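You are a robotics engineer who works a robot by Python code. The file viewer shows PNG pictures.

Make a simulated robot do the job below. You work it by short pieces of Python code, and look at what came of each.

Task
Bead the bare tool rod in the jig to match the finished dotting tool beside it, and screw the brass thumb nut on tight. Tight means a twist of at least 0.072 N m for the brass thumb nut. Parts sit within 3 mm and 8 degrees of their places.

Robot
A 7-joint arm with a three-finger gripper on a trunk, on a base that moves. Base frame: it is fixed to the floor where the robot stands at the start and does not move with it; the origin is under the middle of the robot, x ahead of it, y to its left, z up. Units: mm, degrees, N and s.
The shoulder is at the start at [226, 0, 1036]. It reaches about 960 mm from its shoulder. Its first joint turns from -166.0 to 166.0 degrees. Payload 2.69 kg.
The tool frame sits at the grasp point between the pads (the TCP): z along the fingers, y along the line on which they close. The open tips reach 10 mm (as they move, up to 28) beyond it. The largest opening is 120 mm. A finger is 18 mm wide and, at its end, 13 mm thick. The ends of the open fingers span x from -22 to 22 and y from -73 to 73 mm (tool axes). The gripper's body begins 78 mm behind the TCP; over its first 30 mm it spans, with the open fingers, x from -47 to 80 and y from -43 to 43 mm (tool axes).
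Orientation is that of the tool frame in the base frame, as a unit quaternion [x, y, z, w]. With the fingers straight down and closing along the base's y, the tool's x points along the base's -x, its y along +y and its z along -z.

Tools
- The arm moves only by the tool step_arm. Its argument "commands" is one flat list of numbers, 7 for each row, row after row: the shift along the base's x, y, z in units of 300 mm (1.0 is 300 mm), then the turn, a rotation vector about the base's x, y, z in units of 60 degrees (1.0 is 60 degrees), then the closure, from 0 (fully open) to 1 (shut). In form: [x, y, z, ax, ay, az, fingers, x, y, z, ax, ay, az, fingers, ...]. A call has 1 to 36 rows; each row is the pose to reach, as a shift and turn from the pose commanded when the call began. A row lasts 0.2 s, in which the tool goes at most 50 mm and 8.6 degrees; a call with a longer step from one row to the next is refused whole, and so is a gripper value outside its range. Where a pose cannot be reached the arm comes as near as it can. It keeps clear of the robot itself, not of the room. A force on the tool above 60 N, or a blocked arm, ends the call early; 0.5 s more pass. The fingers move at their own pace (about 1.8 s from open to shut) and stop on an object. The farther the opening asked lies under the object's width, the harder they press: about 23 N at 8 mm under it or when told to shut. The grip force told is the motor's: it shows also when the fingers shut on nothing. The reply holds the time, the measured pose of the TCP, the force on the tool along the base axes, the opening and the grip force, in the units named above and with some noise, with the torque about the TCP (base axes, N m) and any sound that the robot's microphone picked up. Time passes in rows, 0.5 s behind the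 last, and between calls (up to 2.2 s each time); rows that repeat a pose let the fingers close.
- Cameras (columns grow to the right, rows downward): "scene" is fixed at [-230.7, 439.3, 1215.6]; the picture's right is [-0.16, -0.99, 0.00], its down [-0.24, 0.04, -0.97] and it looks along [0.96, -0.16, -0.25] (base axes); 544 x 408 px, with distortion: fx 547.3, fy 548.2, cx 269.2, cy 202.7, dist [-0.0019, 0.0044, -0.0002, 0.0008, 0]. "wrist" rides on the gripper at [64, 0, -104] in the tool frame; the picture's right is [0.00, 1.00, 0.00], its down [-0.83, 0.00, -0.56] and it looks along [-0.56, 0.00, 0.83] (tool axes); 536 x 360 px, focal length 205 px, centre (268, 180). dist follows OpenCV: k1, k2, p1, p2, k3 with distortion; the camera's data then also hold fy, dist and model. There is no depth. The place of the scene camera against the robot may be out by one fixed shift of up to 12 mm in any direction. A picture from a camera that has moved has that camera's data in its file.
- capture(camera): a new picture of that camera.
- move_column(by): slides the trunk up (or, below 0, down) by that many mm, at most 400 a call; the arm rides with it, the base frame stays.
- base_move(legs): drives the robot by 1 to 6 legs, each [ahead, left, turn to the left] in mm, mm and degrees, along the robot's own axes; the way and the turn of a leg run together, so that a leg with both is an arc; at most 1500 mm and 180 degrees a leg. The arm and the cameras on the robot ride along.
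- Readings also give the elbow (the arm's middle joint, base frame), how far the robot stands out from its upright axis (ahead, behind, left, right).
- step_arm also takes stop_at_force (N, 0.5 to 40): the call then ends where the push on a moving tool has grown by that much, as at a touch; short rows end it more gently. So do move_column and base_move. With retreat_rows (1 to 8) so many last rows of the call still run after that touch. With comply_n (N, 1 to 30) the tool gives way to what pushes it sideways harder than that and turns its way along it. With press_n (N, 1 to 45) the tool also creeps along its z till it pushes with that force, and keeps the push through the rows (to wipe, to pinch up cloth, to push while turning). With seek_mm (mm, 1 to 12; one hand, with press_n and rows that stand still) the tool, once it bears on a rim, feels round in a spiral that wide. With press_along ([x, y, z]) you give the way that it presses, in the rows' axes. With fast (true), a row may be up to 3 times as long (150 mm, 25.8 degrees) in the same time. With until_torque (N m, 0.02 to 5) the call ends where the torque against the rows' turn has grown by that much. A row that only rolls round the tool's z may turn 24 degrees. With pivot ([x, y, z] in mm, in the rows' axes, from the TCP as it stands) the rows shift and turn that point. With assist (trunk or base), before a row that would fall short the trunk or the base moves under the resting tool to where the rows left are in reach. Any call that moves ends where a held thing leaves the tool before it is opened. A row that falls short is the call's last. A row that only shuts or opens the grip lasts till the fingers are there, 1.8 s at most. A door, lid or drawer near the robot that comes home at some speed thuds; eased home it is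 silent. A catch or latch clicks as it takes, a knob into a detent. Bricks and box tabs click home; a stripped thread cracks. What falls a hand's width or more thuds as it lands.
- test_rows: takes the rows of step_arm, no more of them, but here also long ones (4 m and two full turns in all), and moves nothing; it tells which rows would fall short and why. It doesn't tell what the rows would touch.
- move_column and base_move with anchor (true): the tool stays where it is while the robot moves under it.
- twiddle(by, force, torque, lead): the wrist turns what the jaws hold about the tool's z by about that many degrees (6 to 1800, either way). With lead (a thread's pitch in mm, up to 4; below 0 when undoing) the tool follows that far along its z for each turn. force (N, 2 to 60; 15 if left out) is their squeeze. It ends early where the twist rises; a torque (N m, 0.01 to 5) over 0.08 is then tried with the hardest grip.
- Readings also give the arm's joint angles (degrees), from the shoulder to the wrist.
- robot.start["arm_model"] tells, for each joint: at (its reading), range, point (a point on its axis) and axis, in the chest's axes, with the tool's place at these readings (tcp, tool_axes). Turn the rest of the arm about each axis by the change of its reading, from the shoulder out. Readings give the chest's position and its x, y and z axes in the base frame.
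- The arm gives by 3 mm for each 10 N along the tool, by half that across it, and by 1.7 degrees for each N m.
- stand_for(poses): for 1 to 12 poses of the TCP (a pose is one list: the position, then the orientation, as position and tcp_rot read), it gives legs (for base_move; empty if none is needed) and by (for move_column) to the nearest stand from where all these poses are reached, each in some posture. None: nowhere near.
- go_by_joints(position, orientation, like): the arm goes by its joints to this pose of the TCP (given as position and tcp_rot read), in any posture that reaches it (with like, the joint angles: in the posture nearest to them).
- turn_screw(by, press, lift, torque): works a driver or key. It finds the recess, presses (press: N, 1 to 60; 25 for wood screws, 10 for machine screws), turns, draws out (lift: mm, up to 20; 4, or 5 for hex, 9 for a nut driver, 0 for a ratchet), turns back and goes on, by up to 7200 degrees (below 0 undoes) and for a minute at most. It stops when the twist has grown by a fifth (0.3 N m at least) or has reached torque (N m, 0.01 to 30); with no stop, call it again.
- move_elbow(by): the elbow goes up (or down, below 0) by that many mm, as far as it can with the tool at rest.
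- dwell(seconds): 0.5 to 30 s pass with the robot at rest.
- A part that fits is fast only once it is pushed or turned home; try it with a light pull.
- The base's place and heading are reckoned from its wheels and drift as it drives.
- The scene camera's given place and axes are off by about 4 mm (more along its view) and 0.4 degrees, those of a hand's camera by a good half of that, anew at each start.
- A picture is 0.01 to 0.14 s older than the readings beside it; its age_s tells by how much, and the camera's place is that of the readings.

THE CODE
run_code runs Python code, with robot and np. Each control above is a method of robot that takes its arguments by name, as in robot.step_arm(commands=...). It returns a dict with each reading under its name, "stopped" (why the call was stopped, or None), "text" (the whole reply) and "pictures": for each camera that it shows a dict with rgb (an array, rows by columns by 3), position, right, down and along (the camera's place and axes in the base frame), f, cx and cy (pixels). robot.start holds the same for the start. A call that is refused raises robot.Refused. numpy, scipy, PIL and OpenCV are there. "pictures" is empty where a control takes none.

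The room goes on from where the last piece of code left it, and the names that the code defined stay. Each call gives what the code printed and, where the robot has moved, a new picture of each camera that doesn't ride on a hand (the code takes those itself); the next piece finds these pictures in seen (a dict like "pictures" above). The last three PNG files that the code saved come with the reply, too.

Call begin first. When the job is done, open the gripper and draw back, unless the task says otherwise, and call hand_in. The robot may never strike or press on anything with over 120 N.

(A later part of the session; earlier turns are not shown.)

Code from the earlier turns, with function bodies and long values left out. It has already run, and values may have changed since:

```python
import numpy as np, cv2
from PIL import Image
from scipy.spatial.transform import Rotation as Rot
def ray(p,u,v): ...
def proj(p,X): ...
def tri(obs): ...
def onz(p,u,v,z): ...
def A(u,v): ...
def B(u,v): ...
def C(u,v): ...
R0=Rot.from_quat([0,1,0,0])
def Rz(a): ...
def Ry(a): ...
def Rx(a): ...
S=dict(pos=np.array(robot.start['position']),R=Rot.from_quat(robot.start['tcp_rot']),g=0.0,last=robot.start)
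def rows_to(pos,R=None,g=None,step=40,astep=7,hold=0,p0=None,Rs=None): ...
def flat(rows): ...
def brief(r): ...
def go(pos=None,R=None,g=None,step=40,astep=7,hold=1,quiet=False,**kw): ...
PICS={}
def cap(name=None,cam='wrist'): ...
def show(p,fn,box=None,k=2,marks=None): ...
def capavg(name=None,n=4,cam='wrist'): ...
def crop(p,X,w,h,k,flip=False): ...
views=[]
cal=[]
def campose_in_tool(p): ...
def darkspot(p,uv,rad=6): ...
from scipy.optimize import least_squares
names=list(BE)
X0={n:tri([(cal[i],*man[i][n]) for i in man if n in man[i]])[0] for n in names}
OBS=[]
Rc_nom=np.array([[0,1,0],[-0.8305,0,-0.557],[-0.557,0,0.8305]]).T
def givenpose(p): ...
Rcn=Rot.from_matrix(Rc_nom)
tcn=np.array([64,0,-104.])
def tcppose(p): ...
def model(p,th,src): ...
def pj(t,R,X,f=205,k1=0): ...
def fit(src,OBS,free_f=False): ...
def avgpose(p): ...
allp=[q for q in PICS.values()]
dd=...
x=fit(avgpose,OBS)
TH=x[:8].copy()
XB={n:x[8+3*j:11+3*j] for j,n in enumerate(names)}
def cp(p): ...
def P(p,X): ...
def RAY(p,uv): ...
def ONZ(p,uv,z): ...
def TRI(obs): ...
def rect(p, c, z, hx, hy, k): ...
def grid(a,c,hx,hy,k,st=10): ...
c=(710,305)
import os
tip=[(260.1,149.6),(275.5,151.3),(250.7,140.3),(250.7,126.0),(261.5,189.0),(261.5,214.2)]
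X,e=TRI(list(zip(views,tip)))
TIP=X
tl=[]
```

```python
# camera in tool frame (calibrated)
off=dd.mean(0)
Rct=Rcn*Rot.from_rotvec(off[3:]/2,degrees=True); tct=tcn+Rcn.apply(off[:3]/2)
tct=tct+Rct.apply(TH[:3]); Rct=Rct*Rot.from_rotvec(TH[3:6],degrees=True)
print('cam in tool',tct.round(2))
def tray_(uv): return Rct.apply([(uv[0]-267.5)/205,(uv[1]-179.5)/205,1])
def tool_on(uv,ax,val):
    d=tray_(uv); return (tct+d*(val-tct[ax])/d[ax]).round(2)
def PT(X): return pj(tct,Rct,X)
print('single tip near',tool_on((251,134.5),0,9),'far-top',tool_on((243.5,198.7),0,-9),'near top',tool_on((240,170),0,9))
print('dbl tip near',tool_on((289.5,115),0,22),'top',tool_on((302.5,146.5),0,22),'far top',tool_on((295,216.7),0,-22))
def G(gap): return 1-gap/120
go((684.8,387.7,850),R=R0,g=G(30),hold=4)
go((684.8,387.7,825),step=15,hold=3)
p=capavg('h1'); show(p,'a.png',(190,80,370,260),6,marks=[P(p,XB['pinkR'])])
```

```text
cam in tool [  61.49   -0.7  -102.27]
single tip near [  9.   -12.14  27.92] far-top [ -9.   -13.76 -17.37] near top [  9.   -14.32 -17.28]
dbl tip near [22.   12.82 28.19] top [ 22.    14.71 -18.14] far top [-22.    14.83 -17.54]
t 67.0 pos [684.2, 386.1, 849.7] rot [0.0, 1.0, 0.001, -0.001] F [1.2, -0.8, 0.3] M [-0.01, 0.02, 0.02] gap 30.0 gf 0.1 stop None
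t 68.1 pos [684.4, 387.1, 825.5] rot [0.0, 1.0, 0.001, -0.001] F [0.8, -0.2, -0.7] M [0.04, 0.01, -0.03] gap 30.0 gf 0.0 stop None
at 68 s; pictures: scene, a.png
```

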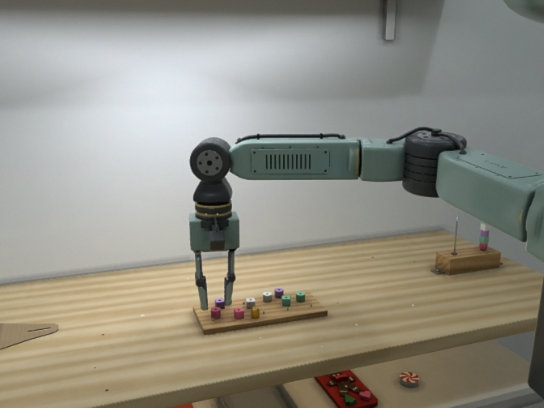

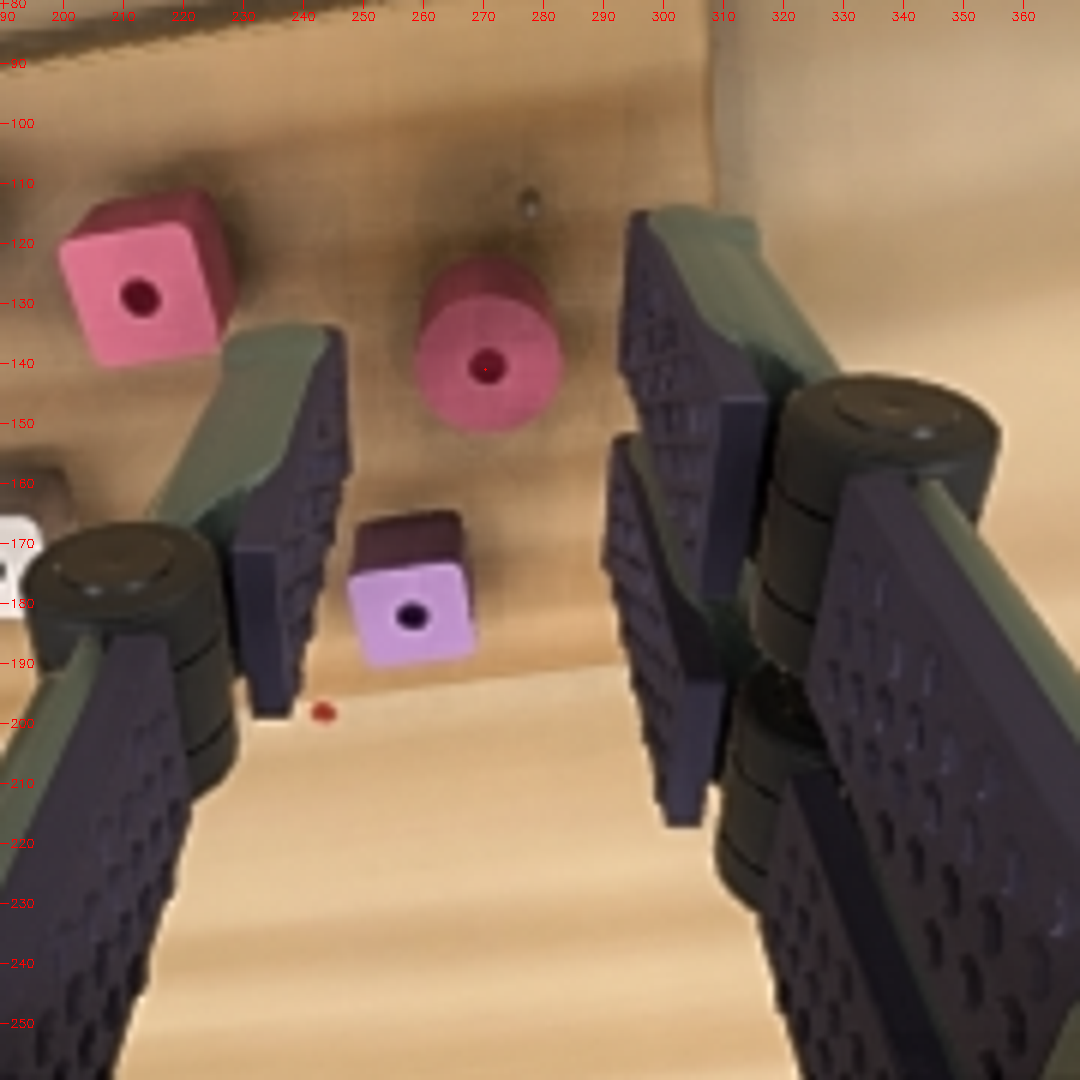

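```python
def toolpose(p):
    t,R=cp(p); Rt=R*Rct.inv(); return t-Rt.apply(tct),Rt
def hole(p,uv,dist=135,rad=6):
    p['_r']=2.15*205/dist
    return darkspot(p,uv,rad)[0]
def bead_in_tool(p,Xw,ztop=None):
    t,Rt=toolpose(p); d=np.linalg.norm(Xw-cp(p)[0])
    uv=hole(p,P(p,Xw),d); W=ONZ(p,uv,Xw[2] if ztop is None else ztop)
    return uv,W,Rt.inv().apply(W-t)
print(bead_in_tool(p,XB['pinkR'])); print(toolpose(p)[0])
go((684.8,387.7,803.5),step=8,hold=3,stop_at_force=4)
p=capavg('h2'); print(bead_in_tool(p,XB['pinkR'])); print(toolpose(p)[0])
show(p,'a.png',(210,100,330,220),8,marks=[P(p,XB['pinkR'])])
```

```text
(array([270.78696099, 140.51875255]), array([684.30287359, 388.45510208, 786.38780503]), array([ 0.06977879,  1.28977324, 38.61796309]))
[684.45557247 387.10512789 825.00347167]
t 69.7 pos [685.2, 386.7, 802.1] rot [0.0, 1.0, 0.0, -0.001] F [-0.4, -0.4, -0.4] M [-0.02, 0.0, 0.03] gap 30.0 gf 0.1 stop None
(array([271.38007624, 154.12355472]), array([684.04152874, 388.06645964, 786.38780503]), array([ 0.64574271,  1.45222886, 15.7976719 ]))
[684.72564381 386.62577072 802.18491843]
at 70 s; pictures: scene, a.png
```

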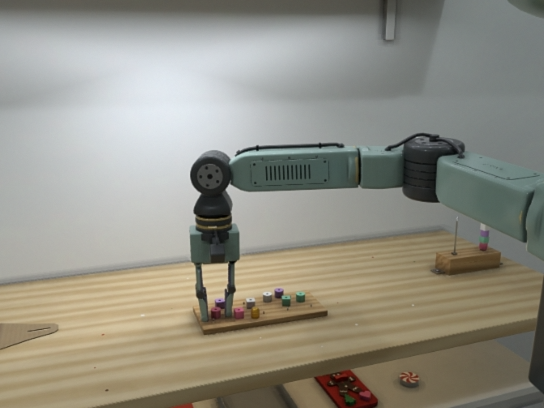

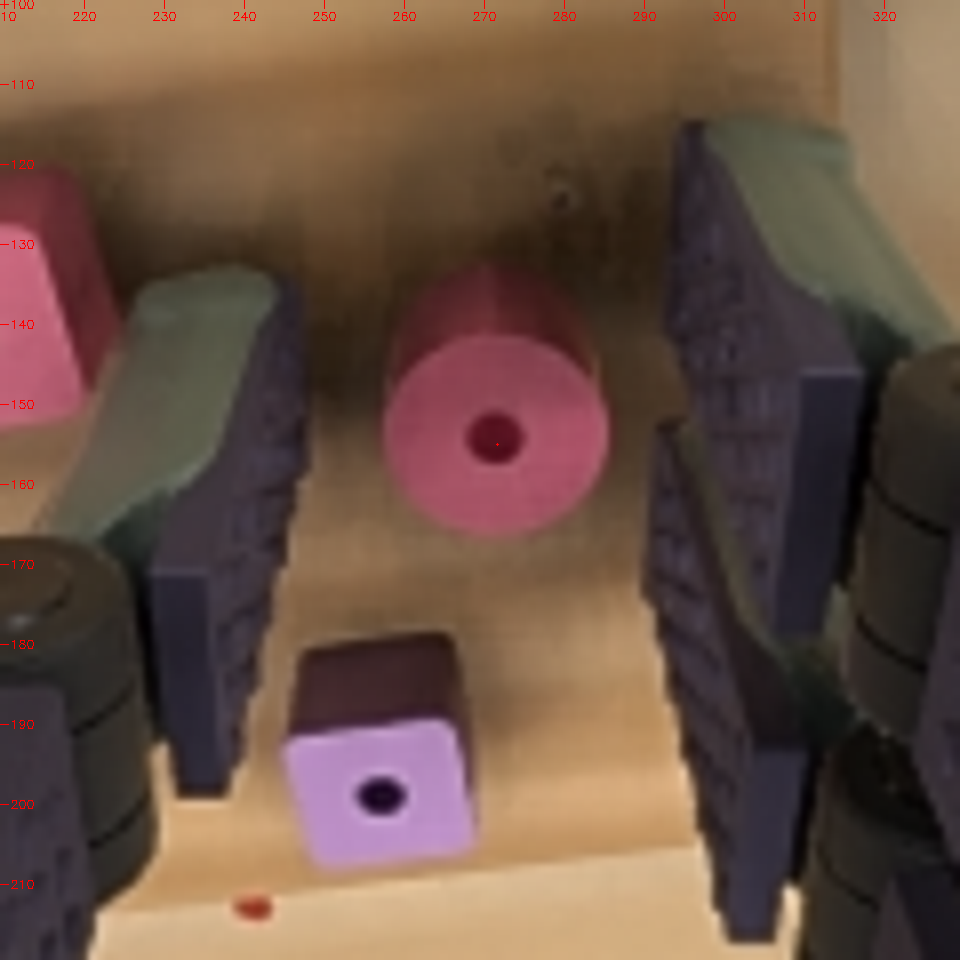

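```python
go(g=G(21),hold=1)
r=go(g=G(9),hold=3)
p=capavg('h3'); print(bead_in_tool(p,XB['pinkR'])); print(toolpose(p)[0])
go(S['pos']+[0,0,30],step=8,hold=1)
p2=capavg('h4'); uv=hole(p2,(271,154)); print(uv)
show(p,'a.png',(230,110,310,190),10);show(p2,'b.png',(230,110,310,190),10)
```

```text
t 71.3 pos [684.9, 385.7, 803.1] rot [0.0, 1.0, 0.0, -0.001] F [-1.0, 0.2, -0.1] M [-0.03, -0.01, -0.02] gap 21.3 gf 0.1 stop None
t 72.6 pos [684.9, 385.7, 803.0] rot [0.0, 1.0, 0.0, -0.001] F [-0.1, 0.3, -0.8] M [0.03, 0.01, 0.02] gap 17.0 gf 18.3 stop None
(array([270.89851947, 153.55716552]), array([684.10361578, 387.17403899, 786.38780503]), array([ 0.48576537,  1.15518042, 16.90058003]))
[684.6299119  386.0243912  803.28754874]
t 73.9 pos [683.7, 387.4, 834.8] rot [0.0, 1.0, 0.0, -0.001] F [0.2, -0.1, -1.4] M [-0.03, -0.03, 0.03] gap 17.0 gf 18.5 stop None
[270.86620685 153.52419353]
at 74 s; pictures: scene, a.png, b.png
```

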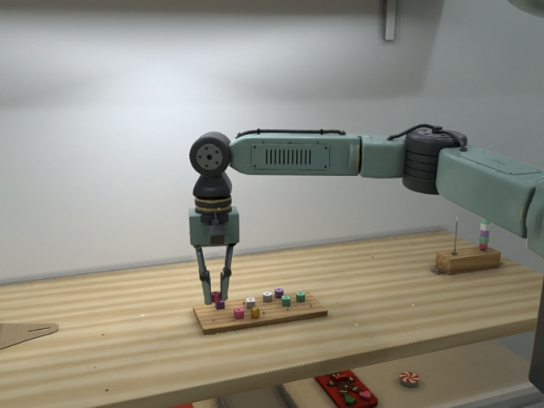

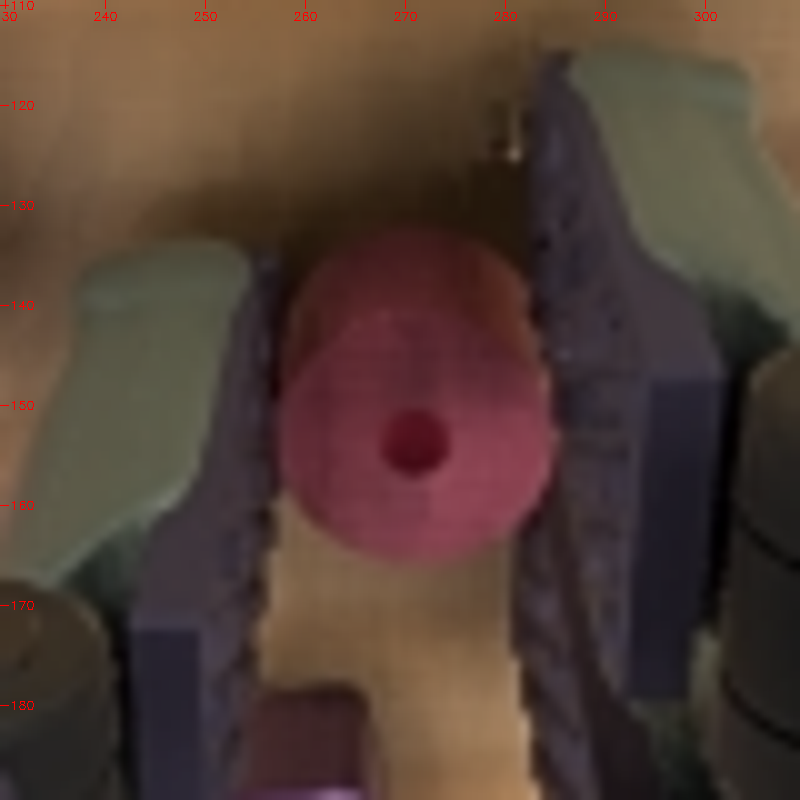

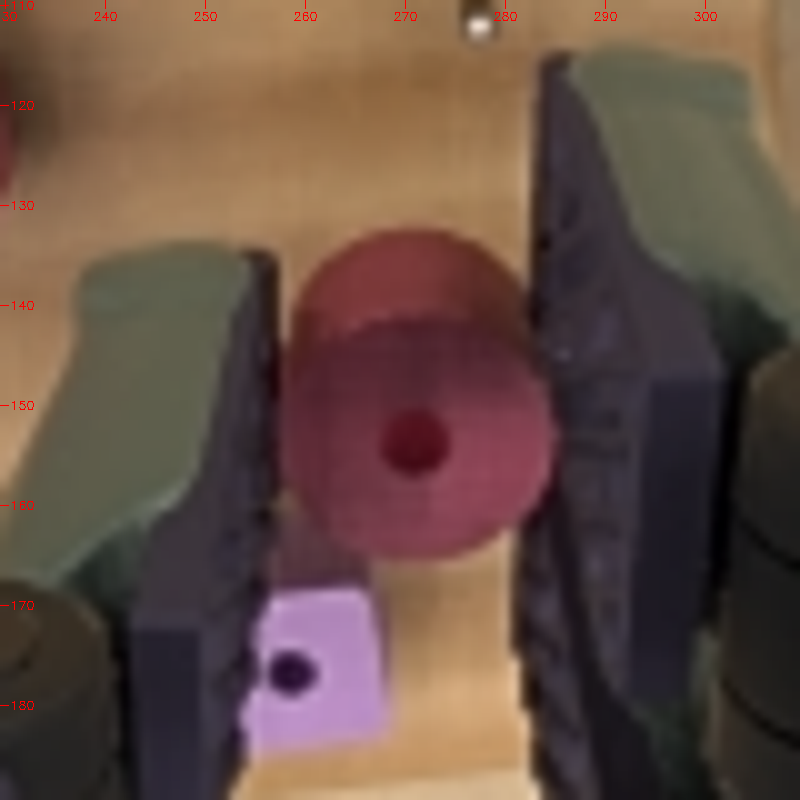

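```python
HB=dict(uv=uv,top=16.5)
print(tool_on(uv,2,16.5))
RJ=Rz(9.5)*R0
go((690,380,950),hold=0)
go((800,0,960),R=RJ,hold=0)
bt=tool_on(uv,2,16.5)
def tcp_for(bt,zb,H=15.0,R=None,tip=None):
    R=RJ if R is None else R; tip=TIP if tip is None else tip
    return np.array([tip[0],tip[1],zb])-R.apply([bt[0],bt[1],bt[2]+H])
go(tcp_for(bt,TIP[2]+30),hold=3)
p=capavg('i1'); show(p,'a.png',(220,90,320,190),9,marks=[P(p,TIP),P(p,(TIP[0],TIP[1],803))])
c=(862,-198)
Image.fromarray(grid(rect(PICS['j1'],c,799,45,90,7),c,45,90,7)).save('b.png')
show(p,'c.png')
```

```text
[ 0.71  1.13 16.5 ]
t 75.0 pos [690.4, 378.8, 948.6] rot [0.0, 1.0, 0.001, -0.001] F [-0.5, 0.7, 0.3] M [-0.04, 0.0, -0.02] gap 17.0 gf 18.2 stop None
t 78.2 pos [799.5, -0.5, 960.3] rot [-0.082, 0.997, 0.0, 0.001] F [-0.2, -0.4, -0.4] M [0.01, 0.0, 0.0] gap 17.0 gf 17.9 stop None
t 79.9 pos [856.9, -161.1, 947.1] rot [-0.082, 0.997, 0.0, 0.001] F [0.1, 0.1, -0.1] M [0.0, 0.01, 0.03] gap 17.0 gf 17.4 stop None
at 80 s; pictures: scene, a.png, b.png, c.png
```

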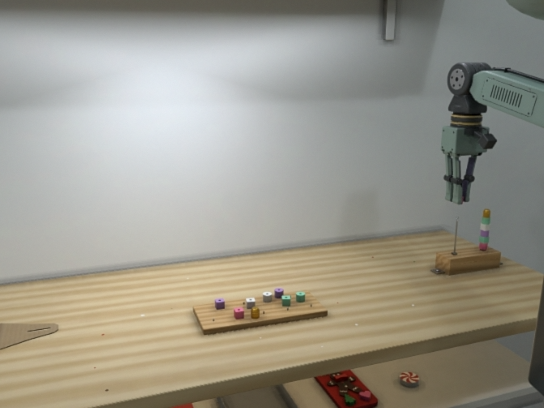

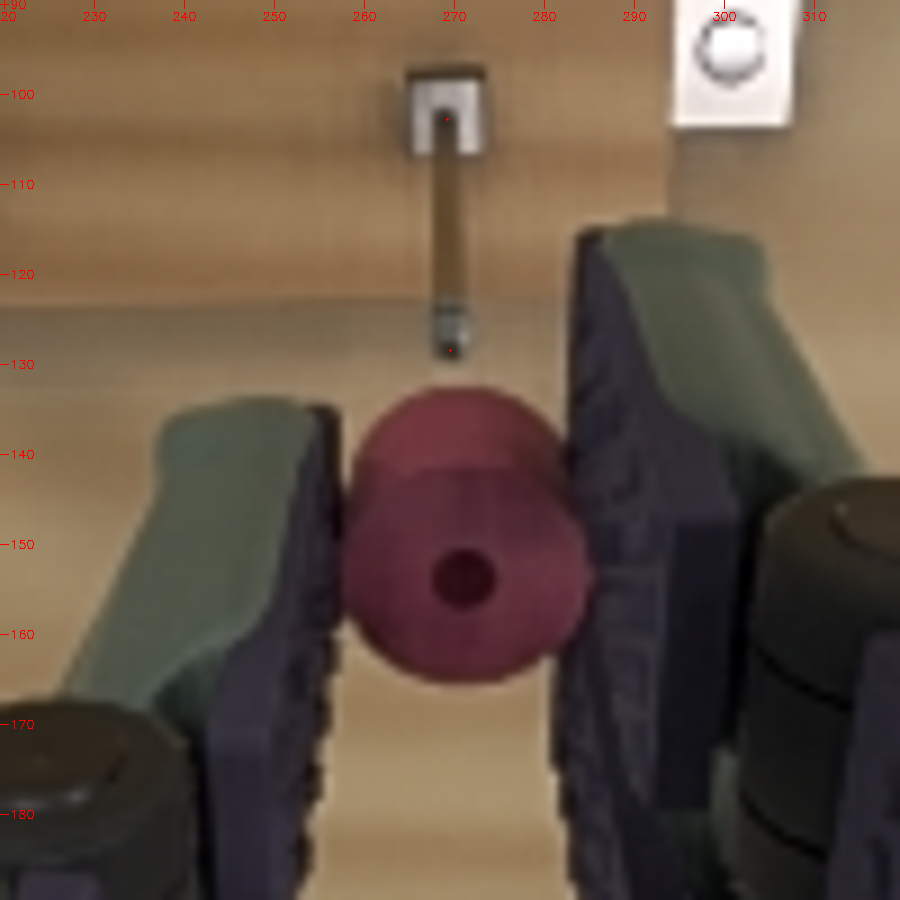

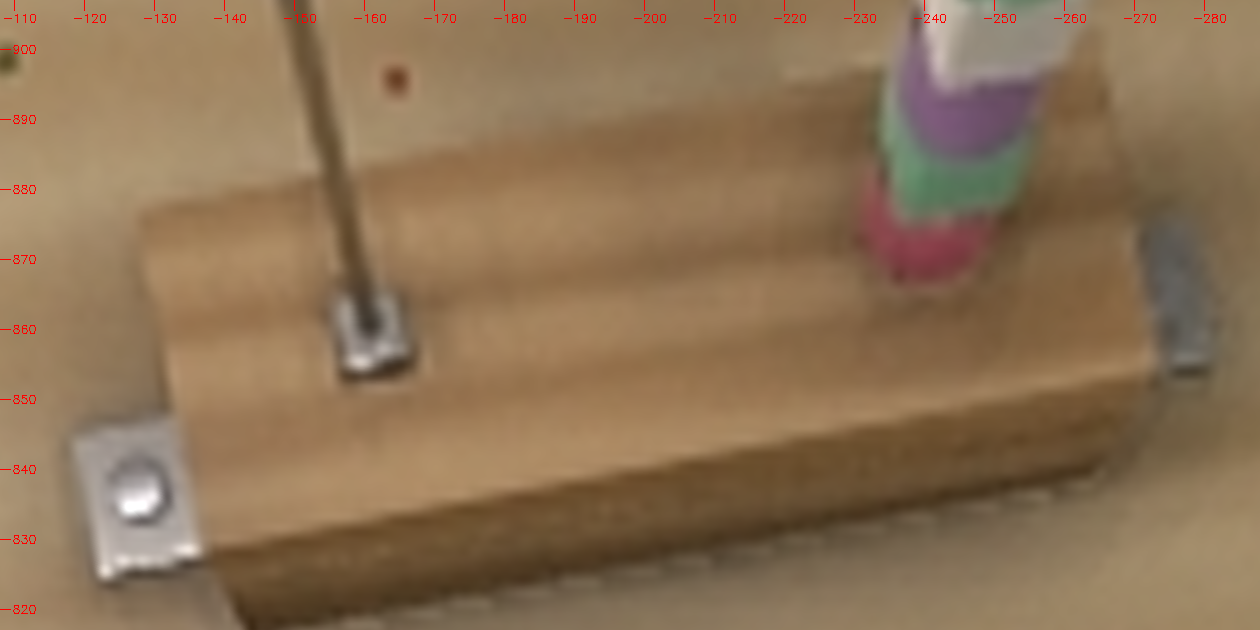

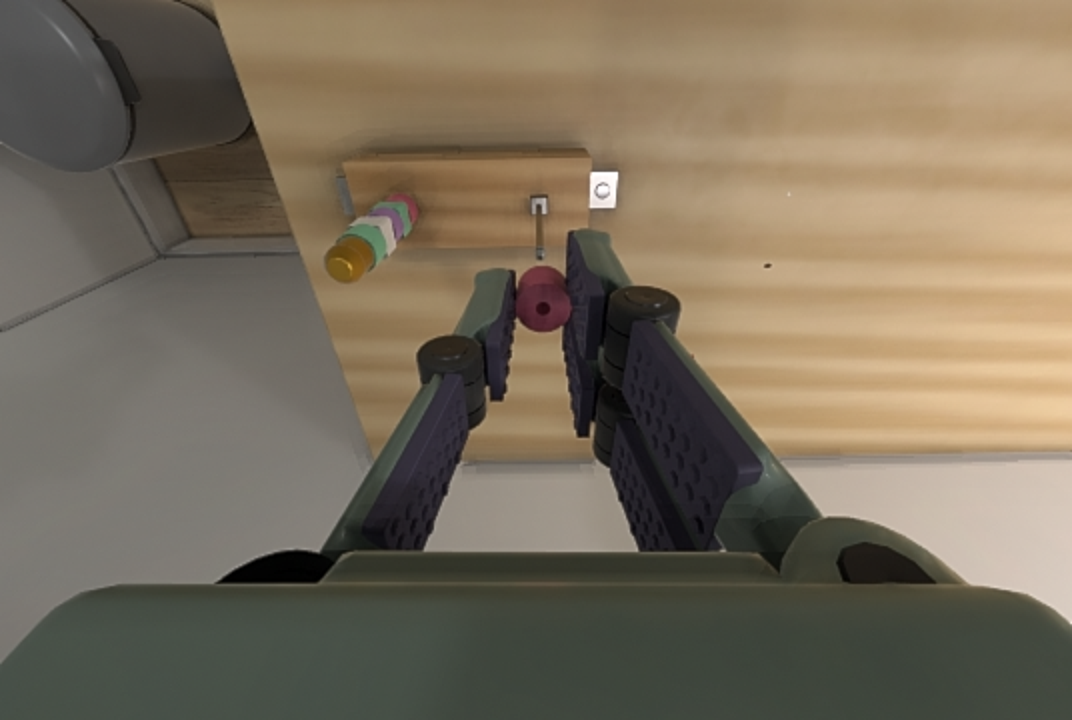

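```python
def rectg(p,c,z,hx,hy,k):
    ii,jj=np.mgrid[0:int(2*hx*k),0:int(2*hy*k)]
    X=np.stack([c[0]+hx-(ii+.5)/k,c[1]+hy-(jj+.5)/k,np.full(ii.shape,z,float)],-1).reshape(-1,3)
    uv=P(p,X).reshape(*ii.shape,2).astype(np.float32)
    return cv2.remap(p['frgb'].astype(np.float32),uv[...,0],uv[...,1],cv2.INTER_CUBIC)
def feat(a):
    # blue/red ratio picks out metal against wood
    return (a[...,2]/(a[...,0]+5)).astype(np.float32)
def match(ref,cur,c,z,h=8,s=4,k=8,f=feat,cref=None):
    T=f(rectg(ref,c if cref is None else cref,z,h,h,k)); I=f(rectg(cur,c,z,h+s,h+s,k))
    m=cv2.matchTemplate(I,T,cv2.TM_CCOEFF_NORMED); i,j=np.unravel_index(m.argmax(),m.shape)
    def sub(a,b,c_): return 0.5*(a-c_)/(a-2*b+c_)
    di=sub(*m[i-1:i+2,j]) if 0<i<m.shape[0]-1 else 0; dj=sub(*m[i,j-1:j+2]) if 0<j<m.shape[1]-1 else 0
    return np.array([-(i+di-s*k)/k,-(j+dj-s*k)/k]),float(m.max())
REF=PICS['i1']; ZC=803.
COL=ONZ(REF,(269.3,102.4),ZC); print('collar',COL,'tip',ONZ(REF,(269.6,127.7),TIP[2]))
def misalign(p,bt,H=15):
    d,q=match(REF,p,COL,ZC)
    t,Rt=toolpose(p)
    b=t+Rt.apply([bt[0],bt[1],bt[2]+H])
    return (COL[:2]+d)-b[:2], b[2], q, d
print(misalign(REF,bt))
base=S['pos'].copy()
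for dxy in [(0,0),(0.5,0),(1,0),(1,0.5),(1,1),(0.5,1),(0,1),(0,0.5),(0,0)]:
    r=go(base+[dxy[0],dxy[1],0],hold=2,quiet=True); p=capavg(n=2)
    e,zb,q,d=misalign(p,bt); print(dxy,np.round(np.array(r['position'])-base,1),'err',e.round(2),round(zb,2),round(q,3),d.round(2))
```

```text
collar [ 857.04353907 -160.9883298   803.        ] tip [ 856.86158372 -161.06755437  885.52      ]
(array([-0.332506  , -0.62657008]), np.float64(915.5970767051759), 0.9999993443489075, array([ 7.84465592e-05, -6.24078093e-05]))
(0, 0) [-1.7  1.4  0.3] err [-0.17 -1.19] 915.79 0.982 [ 0.03 -0.08]
(0.5, 0) [ 0.2 -1.   0.9] err [-0.94  0.15] 916.42 0.98 [-0.28  0.34]
(1, 0) [ 1.9 -0.1  2. ] err [-1.57  0.17] 916.89 0.986 [ 0.77 -0.02]
(1, 0.5) [ 1.9 -0.3  2.1] err [-1.55  0.37] 917.0 0.991 [0.77 0.02]
(1, 1) [2.6 1.1 0.3] err [-2.24 -0.78] 915.92 0.99 [0.56 0.12]
(0.5, 1) [0.1 1.1 0.1] err [-0.26 -1.19] 916.15 0.979 [ 0.35 -0.12]
(0, 1) [0.2 1.2 0.1] err [-0.32 -1.31] 916.09 0.978 [ 0.38 -0.13]
(0, 0.5) [ 0.6 -0.8  0.5] err [-0.13 -0.02] 915.96 0.983 [ 0.75 -0.15]
(0, 0) [ 0.6 -0.7  0.5] err [-0.13 -0.07] 915.95 0.985 [ 0.76 -0.15]
at 87 s; pictures: scene
```

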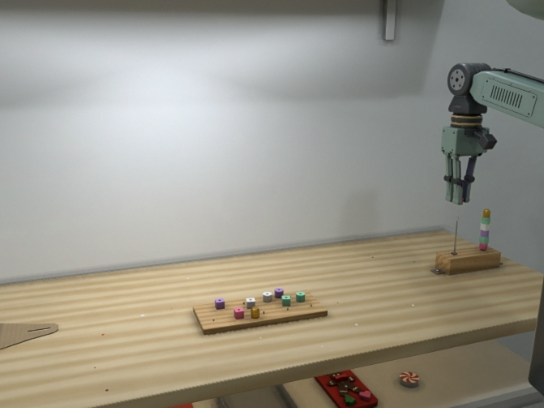

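```python
def align(bt,zb_t,tol=0.3,n=10,H=15,bias=(0,0),gain=0.7):
    for it in range(n):
        p=capavg(n=2); e,zb,q,d=misalign(p,bt,H); e=e+np.array(bias)
        print(' it',it,'err',e.round(2),'zb',round(zb,2),'q',round(q,3),'cmd',S['pos'].round(2))
        assert q>0.7
        if np.linalg.norm(e)<tol and abs(zb-zb_t)<1.5: return p,True
        dz=(zb_t-zb)*0.7 if abs(zb-zb_t)>1.0 else 0
        r=go(S['pos']+[e[0]*gain,e[1]*gain,dz],hold=2,quiet=True,stop_at_force=3)
        if r['stopped']: return p,False
    return p,False
go(S['pos']+[0,0,-26],step=8,hold=2,stop_at_force=3)
p,ok=align(bt,TIP[2]+3)
show(p,'a.png',(220,90,320,190),9,marks=[P(p,TIP),P(p,COL)])
```

```text
t 88.5 pos [858.1, -162.3, 921.9] rot [-0.082, 0.997, 0.0, 0.002] F [0.7, -0.1, -0.5] M [-0.02, 0.01, -0.02] gap 17.0 gf 18.8 stop None
 it 0 err [0.18 0.41] zb 890.28 q 0.981 cmd [ 858.37 -162.04  921.02]
 it 1 err [0.12 0.43] zb 888.78 q 0.975 cmd [ 858.49 -161.75  919.79]
 it 2 err [0.08 0.44] zb 888.78 q 0.978 cmd [ 858.58 -161.45  919.79]
 it 3 err [0.06 0.44] zb 888.78 q 0.98 cmd [ 858.63 -161.14  919.79]
 it 4 err [-0.32 -0.56] zb 889.51 q 0.982 cmd [ 858.67 -160.83  919.79]
 it 5 err [-0.31 -0.56] zb 889.46 q 0.984 cmd [ 858.45 -161.23  919.79]
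 it 6 err [-0.31 -0.57] zb 889.46 q 0.983 cmd [ 858.23 -161.62  919.79]
 it 7 err [-0.08  0.52] zb 889.34 q 0.981 cmd [ 858.01 -162.02  919.79]
 it 8 err [-0.13  0.47] zb 889.34 q 0.978 cmd [ 857.96 -161.65  919.79]
 it 9 err [-0.1   0.49] zb 889.39 q 0.98 cmd [ 857.87 -161.33  919.79]
at 96 s; pictures: scene, a.png
```

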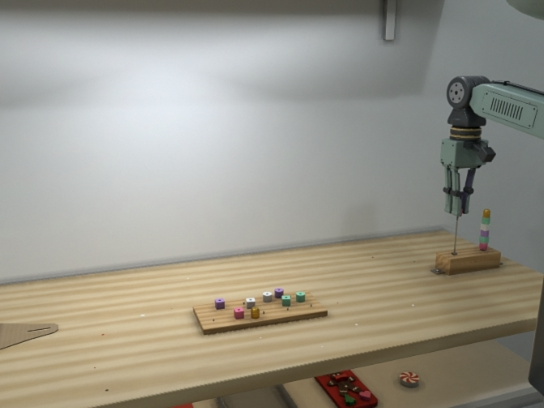

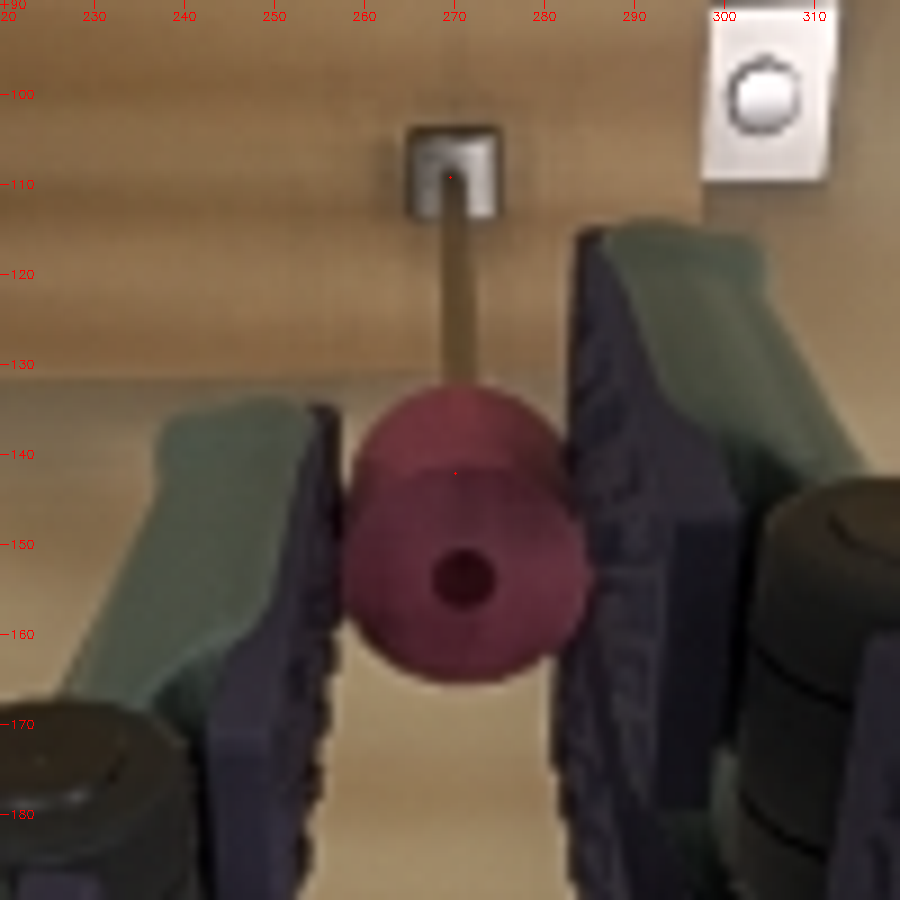

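```python
r=go(S['pos']+[0,0.1,-10],step=1.0,hold=2,stop_at_force=3)
p=capavg(n=2); print(misalign(p,bt))
show(p,'a.png',(220,90,320,190),9)
```

```text
t 99.2 pos [857.8, -161.3, 911.3] rot [-0.082, 0.997, 0.0, 0.001] F [-0.1, 0.0, -0.3] M [-0.01, -0.02, 0.04] gap 17.0 gf 18.5 stop None
(array([ 0.5790618, -0.2785794]), np.float64(879.9623744169028), 0.9780518412590027, array([0.2541849 , 0.77358873]))
at 99 s; pictures: scene, a.png
```

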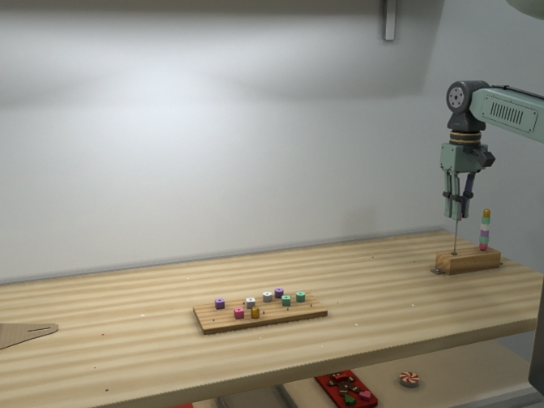

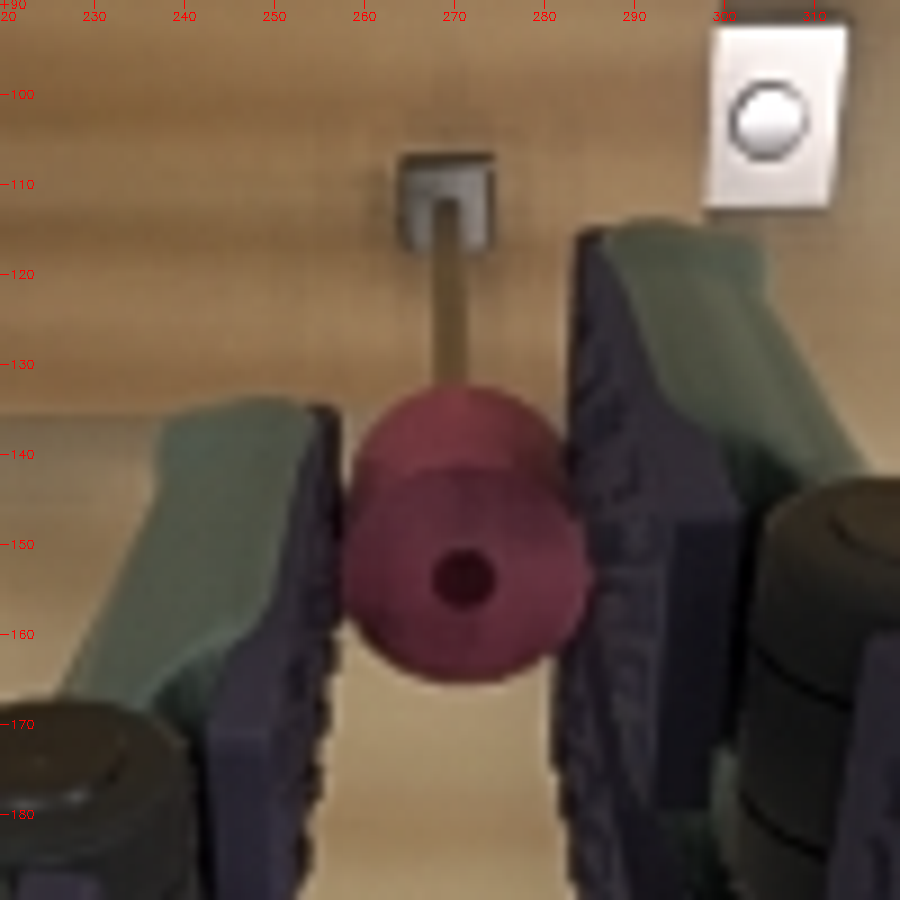

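```python
r=go(S['pos']+[0.2,0,-14],step=1.5,hold=2,stop_at_force=4)
p=capavg(n=2); print(misalign(p,bt))
show(p,'a.png',(220,90,320,190),9,marks=[P(p,TIP)])
```

```text
t 101.8 pos [857.9, -160.3, 896.4] rot [-0.082, 0.997, 0.0, 0.001] F [0.6, -0.9, -0.2] M [-0.02, 0.01, 0.02] gap 17.0 gf 18.2 stop None
(array([-0.30830635, -0.92140502]), np.float64(865.2303767181126), 0.9736974835395813, array([-0.2296554 ,  0.50202098]))
at 102 s; pictures: scene, a.png
```

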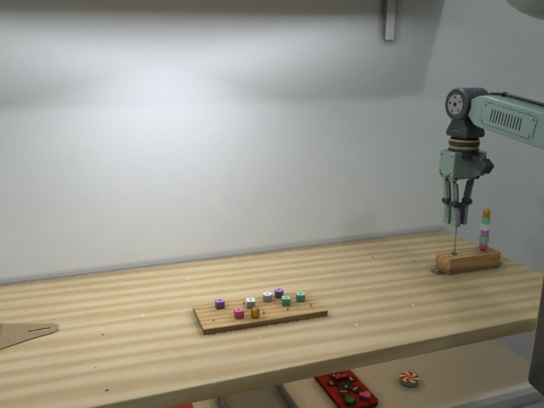

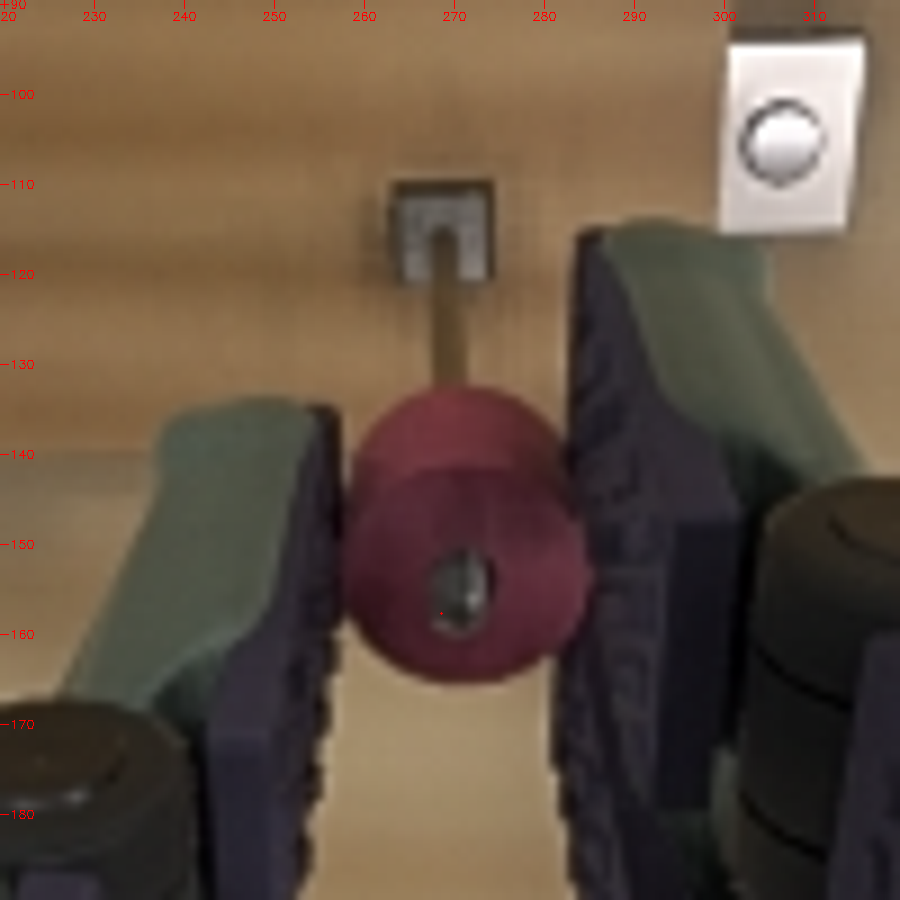

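```python
r=go(S['pos']+[-0.2,-0.6,-30],step=3,hold=2,stop_at_force=5)
p=capavg(n=2); print(misalign(p,bt)); show(p,'a.png',(220,90,320,220),7,marks=[P(p,TIP)])
if not r['stopped']:
    r=go(S['pos']+[0,0,-26],step=3,hold=2,stop_at_force=5)
    p=capavg(n=2); print(toolpose(p)[0]); show(p,'b.png',(220,90,320,260),6,marks=[P(p,TIP)])
```

```text
t 104.7 pos [857.6, -161.8, 866.6] rot [-0.082, 0.997, 0.0, 0.001] F [0.7, -0.1, 0.4] M [-0.02, -0.01, 0.02] gap 17.0 gf 18.1 stop None
(array([-0.32963626,  0.54111725]), np.float64(835.0012089458761), 0.9515796303749084, array([-0.55738376,  0.52977141]))
t 107.0 pos [856.6, -162.2, 840.6] rot [-0.082, 0.997, 0.0, 0.001] F [-0.2, 0.7, 0.7] M [0.02, -0.02, 0.0] gap 17.0 gf 17.9 stop None
[ 856.90258749 -161.9415304   840.6467953 ]
at 107 s; pictures: scene, a.png, b.png
```

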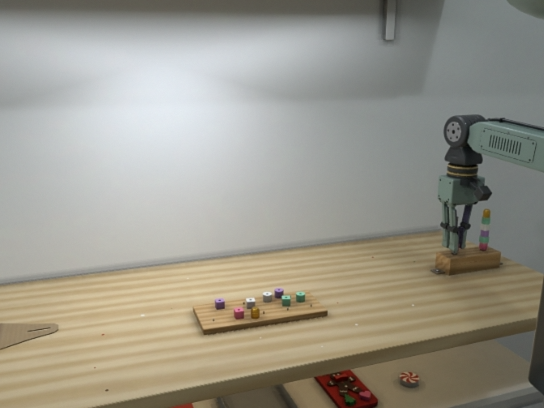

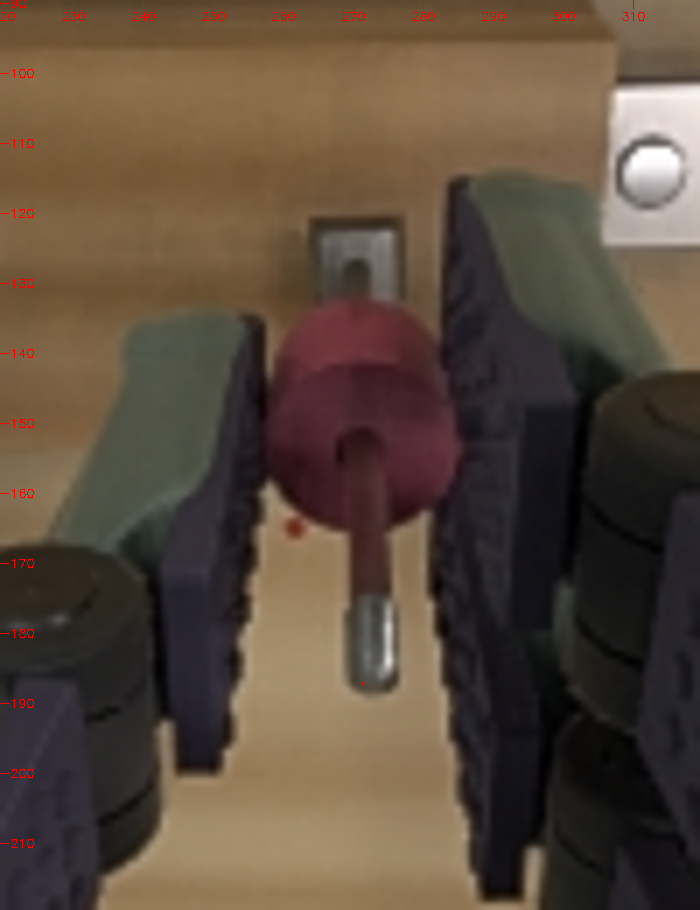

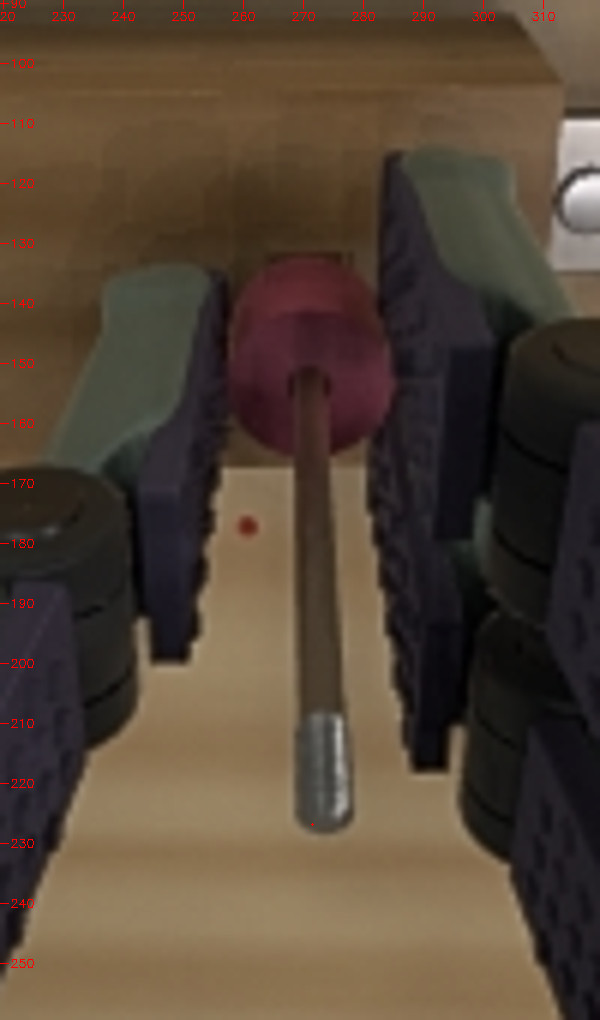

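```python
cmd0=S['pos'].copy()
r=go(S['pos']+[0,0,-10],step=0.8,hold=2,stop_at_force=3)
p=capavg(n=2); print(toolpose(p)[0],S['pos']); show(p,'a.png',(220,90,320,260),6,marks=[P(p,TIP)])
```

```text
clock: 109.8
position: [856.7, -161.7, 833.0]
tcp_rot: [-0.082, 0.997, 0.0, 0.001]
force: [0.1, 0.0, 0.4]
moment: [0.01, -0.03, 0.04]
finger_gap: 17.0
gripper_force: 18.0
joint angles: [45.6, 92.7, -87.4, 62.2, 91.2, -93.4, 7.4]
elbow: [505.2, -230.4, 1043.9]
joints allow a turn about the tool's z of: [160.0, -170.0]
trunk travel left (down, up): [-606.0, 7.0]
robot x, y, heading: [0.3, -0.5, 0.0]
stands out: [906.0, 306.0, 306.0, 306.0]
chest position: [125.5, -0.5, 1027.4]
chest axes: [[1.0, 0.0, 0.0], [0.0, 1.0, 0.0], [0.0, 0.0, 1.0]]
stopped in row 11: the force on the tool changed by as much as was asked; the commanded pose now lies on the row's line, as far along as the tool got
[ 857.12575206 -161.44441928  833.18899996] [ 856.7 -161.7  833. ]
at 110 s; pictures: scene, a.png
```

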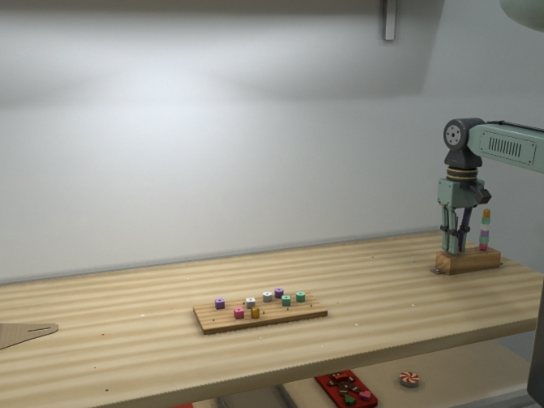

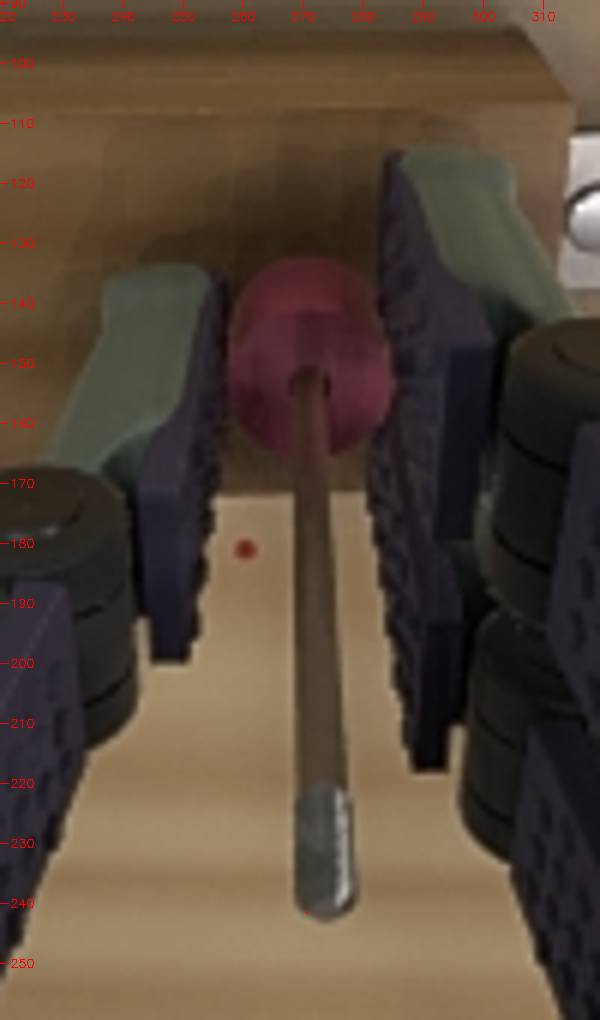

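```python
S['pos']=np.array([cmd0[0],cmd0[1],833.0]); S['R']=RJ
def go(pos=None,R=None,g=None,step=40,astep=7,hold=1,quiet=False,**kw):
    pos=S['pos'].copy() if pos is None else np.array(pos,float)
    R=S['R'] if R is None else R; g=S['g'] if g is None else g
    rows=rows_to(pos,R,g,step,astep,hold)
    assert len(rows)<=36,len(rows)
    r=robot.step_arm(commands=flat(rows),**kw)
    S['last']=r; S['g']=g
    if r['stopped']:
        d=pos-S['pos']; rv=(R*S['R'].inv()).as_rotvec()
        if np.linalg.norm(d)>0.5 and np.linalg.norm(rv)<0.02:
            f=np.clip((np.array(r['position'])-S['pos'])@d/(d@d),0,1)
            S['pos']=S['pos']+f*d
        else:
            S['pos']=np.array(r['position']);S['R']=Rot.from_quat(r['tcp_rot'])
        brief(r)
    else:
        S['pos']=pos;S['R']=R
        if not quiet: brief(r)
    for ln in r['text'].split('\n'):
        if 'sound' in ln or 'heard' in ln or 'short' in ln: print('  !!',ln)
    return r
go(g=G(32),hold=2)
p=capavg('rel1'); show(p,'a.png',(220,90,320,260),5,marks=[P(p,TIP)])
go(S['pos']+[0,0,115],step=15,hold=2,stop_at_force=5)
p=capavg('st1'); show(p,'b.png',(150,70,330,190),6,marks=[P(p,TIP),P(p,COL)])
go((800,0,960),hold=0)
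go((714,252.6,900),R=Rz(83)*R0,g=G(27),hold=0)
go((714,252.6,830),step=20,hold=3)
p=capavg('h1'); show(p,'c.png',(190,80,370,260),6,marks=[P(p,XB['grC'])])
```

```text
t 111.6 pos [857.4, -162.0, 835.1] rot [-0.082, 0.997, 0.0, 0.001] F [0.6, -0.3, -1.0] M [-0.01, -0.03, 0.01] gap 32.2 gf 0.1 stop None
t 116.8 pos [857.1, -162.5, 949.1] rot [-0.082, 0.997, 0.0, 0.001] F [0.2, 0.8, 0.9] M [0.01, 0.01, -0.02] gap 32.2 gf 0.0 stop None
t 118.3 pos [801.3, -2.9, 962.4] rot [-0.082, 0.997, -0.001, 0.002] F [-0.3, -0.1, -0.2] M [0.02, 0.02, 0.01] gap 32.2 gf 0.0 stop None
t 120.9 pos [713.5, 251.3, 901.8] rot [-0.663, 0.749, 0.002, -0.003] F [0.8, -0.1, 0.5] M [0.07, 0.02, 0.02] gap 27.4 gf 0.0 stop None
t 122.4 pos [713.8, 251.7, 831.7] rot [-0.662, 0.749, 0.002, -0.002] F [0.1, -0.5, -0.1] M [-0.01, 0.0, 0.02] gap 27.4 gf 0.0 stop None
at 122 s; pictures: scene, a.png, b.png, c.png
```

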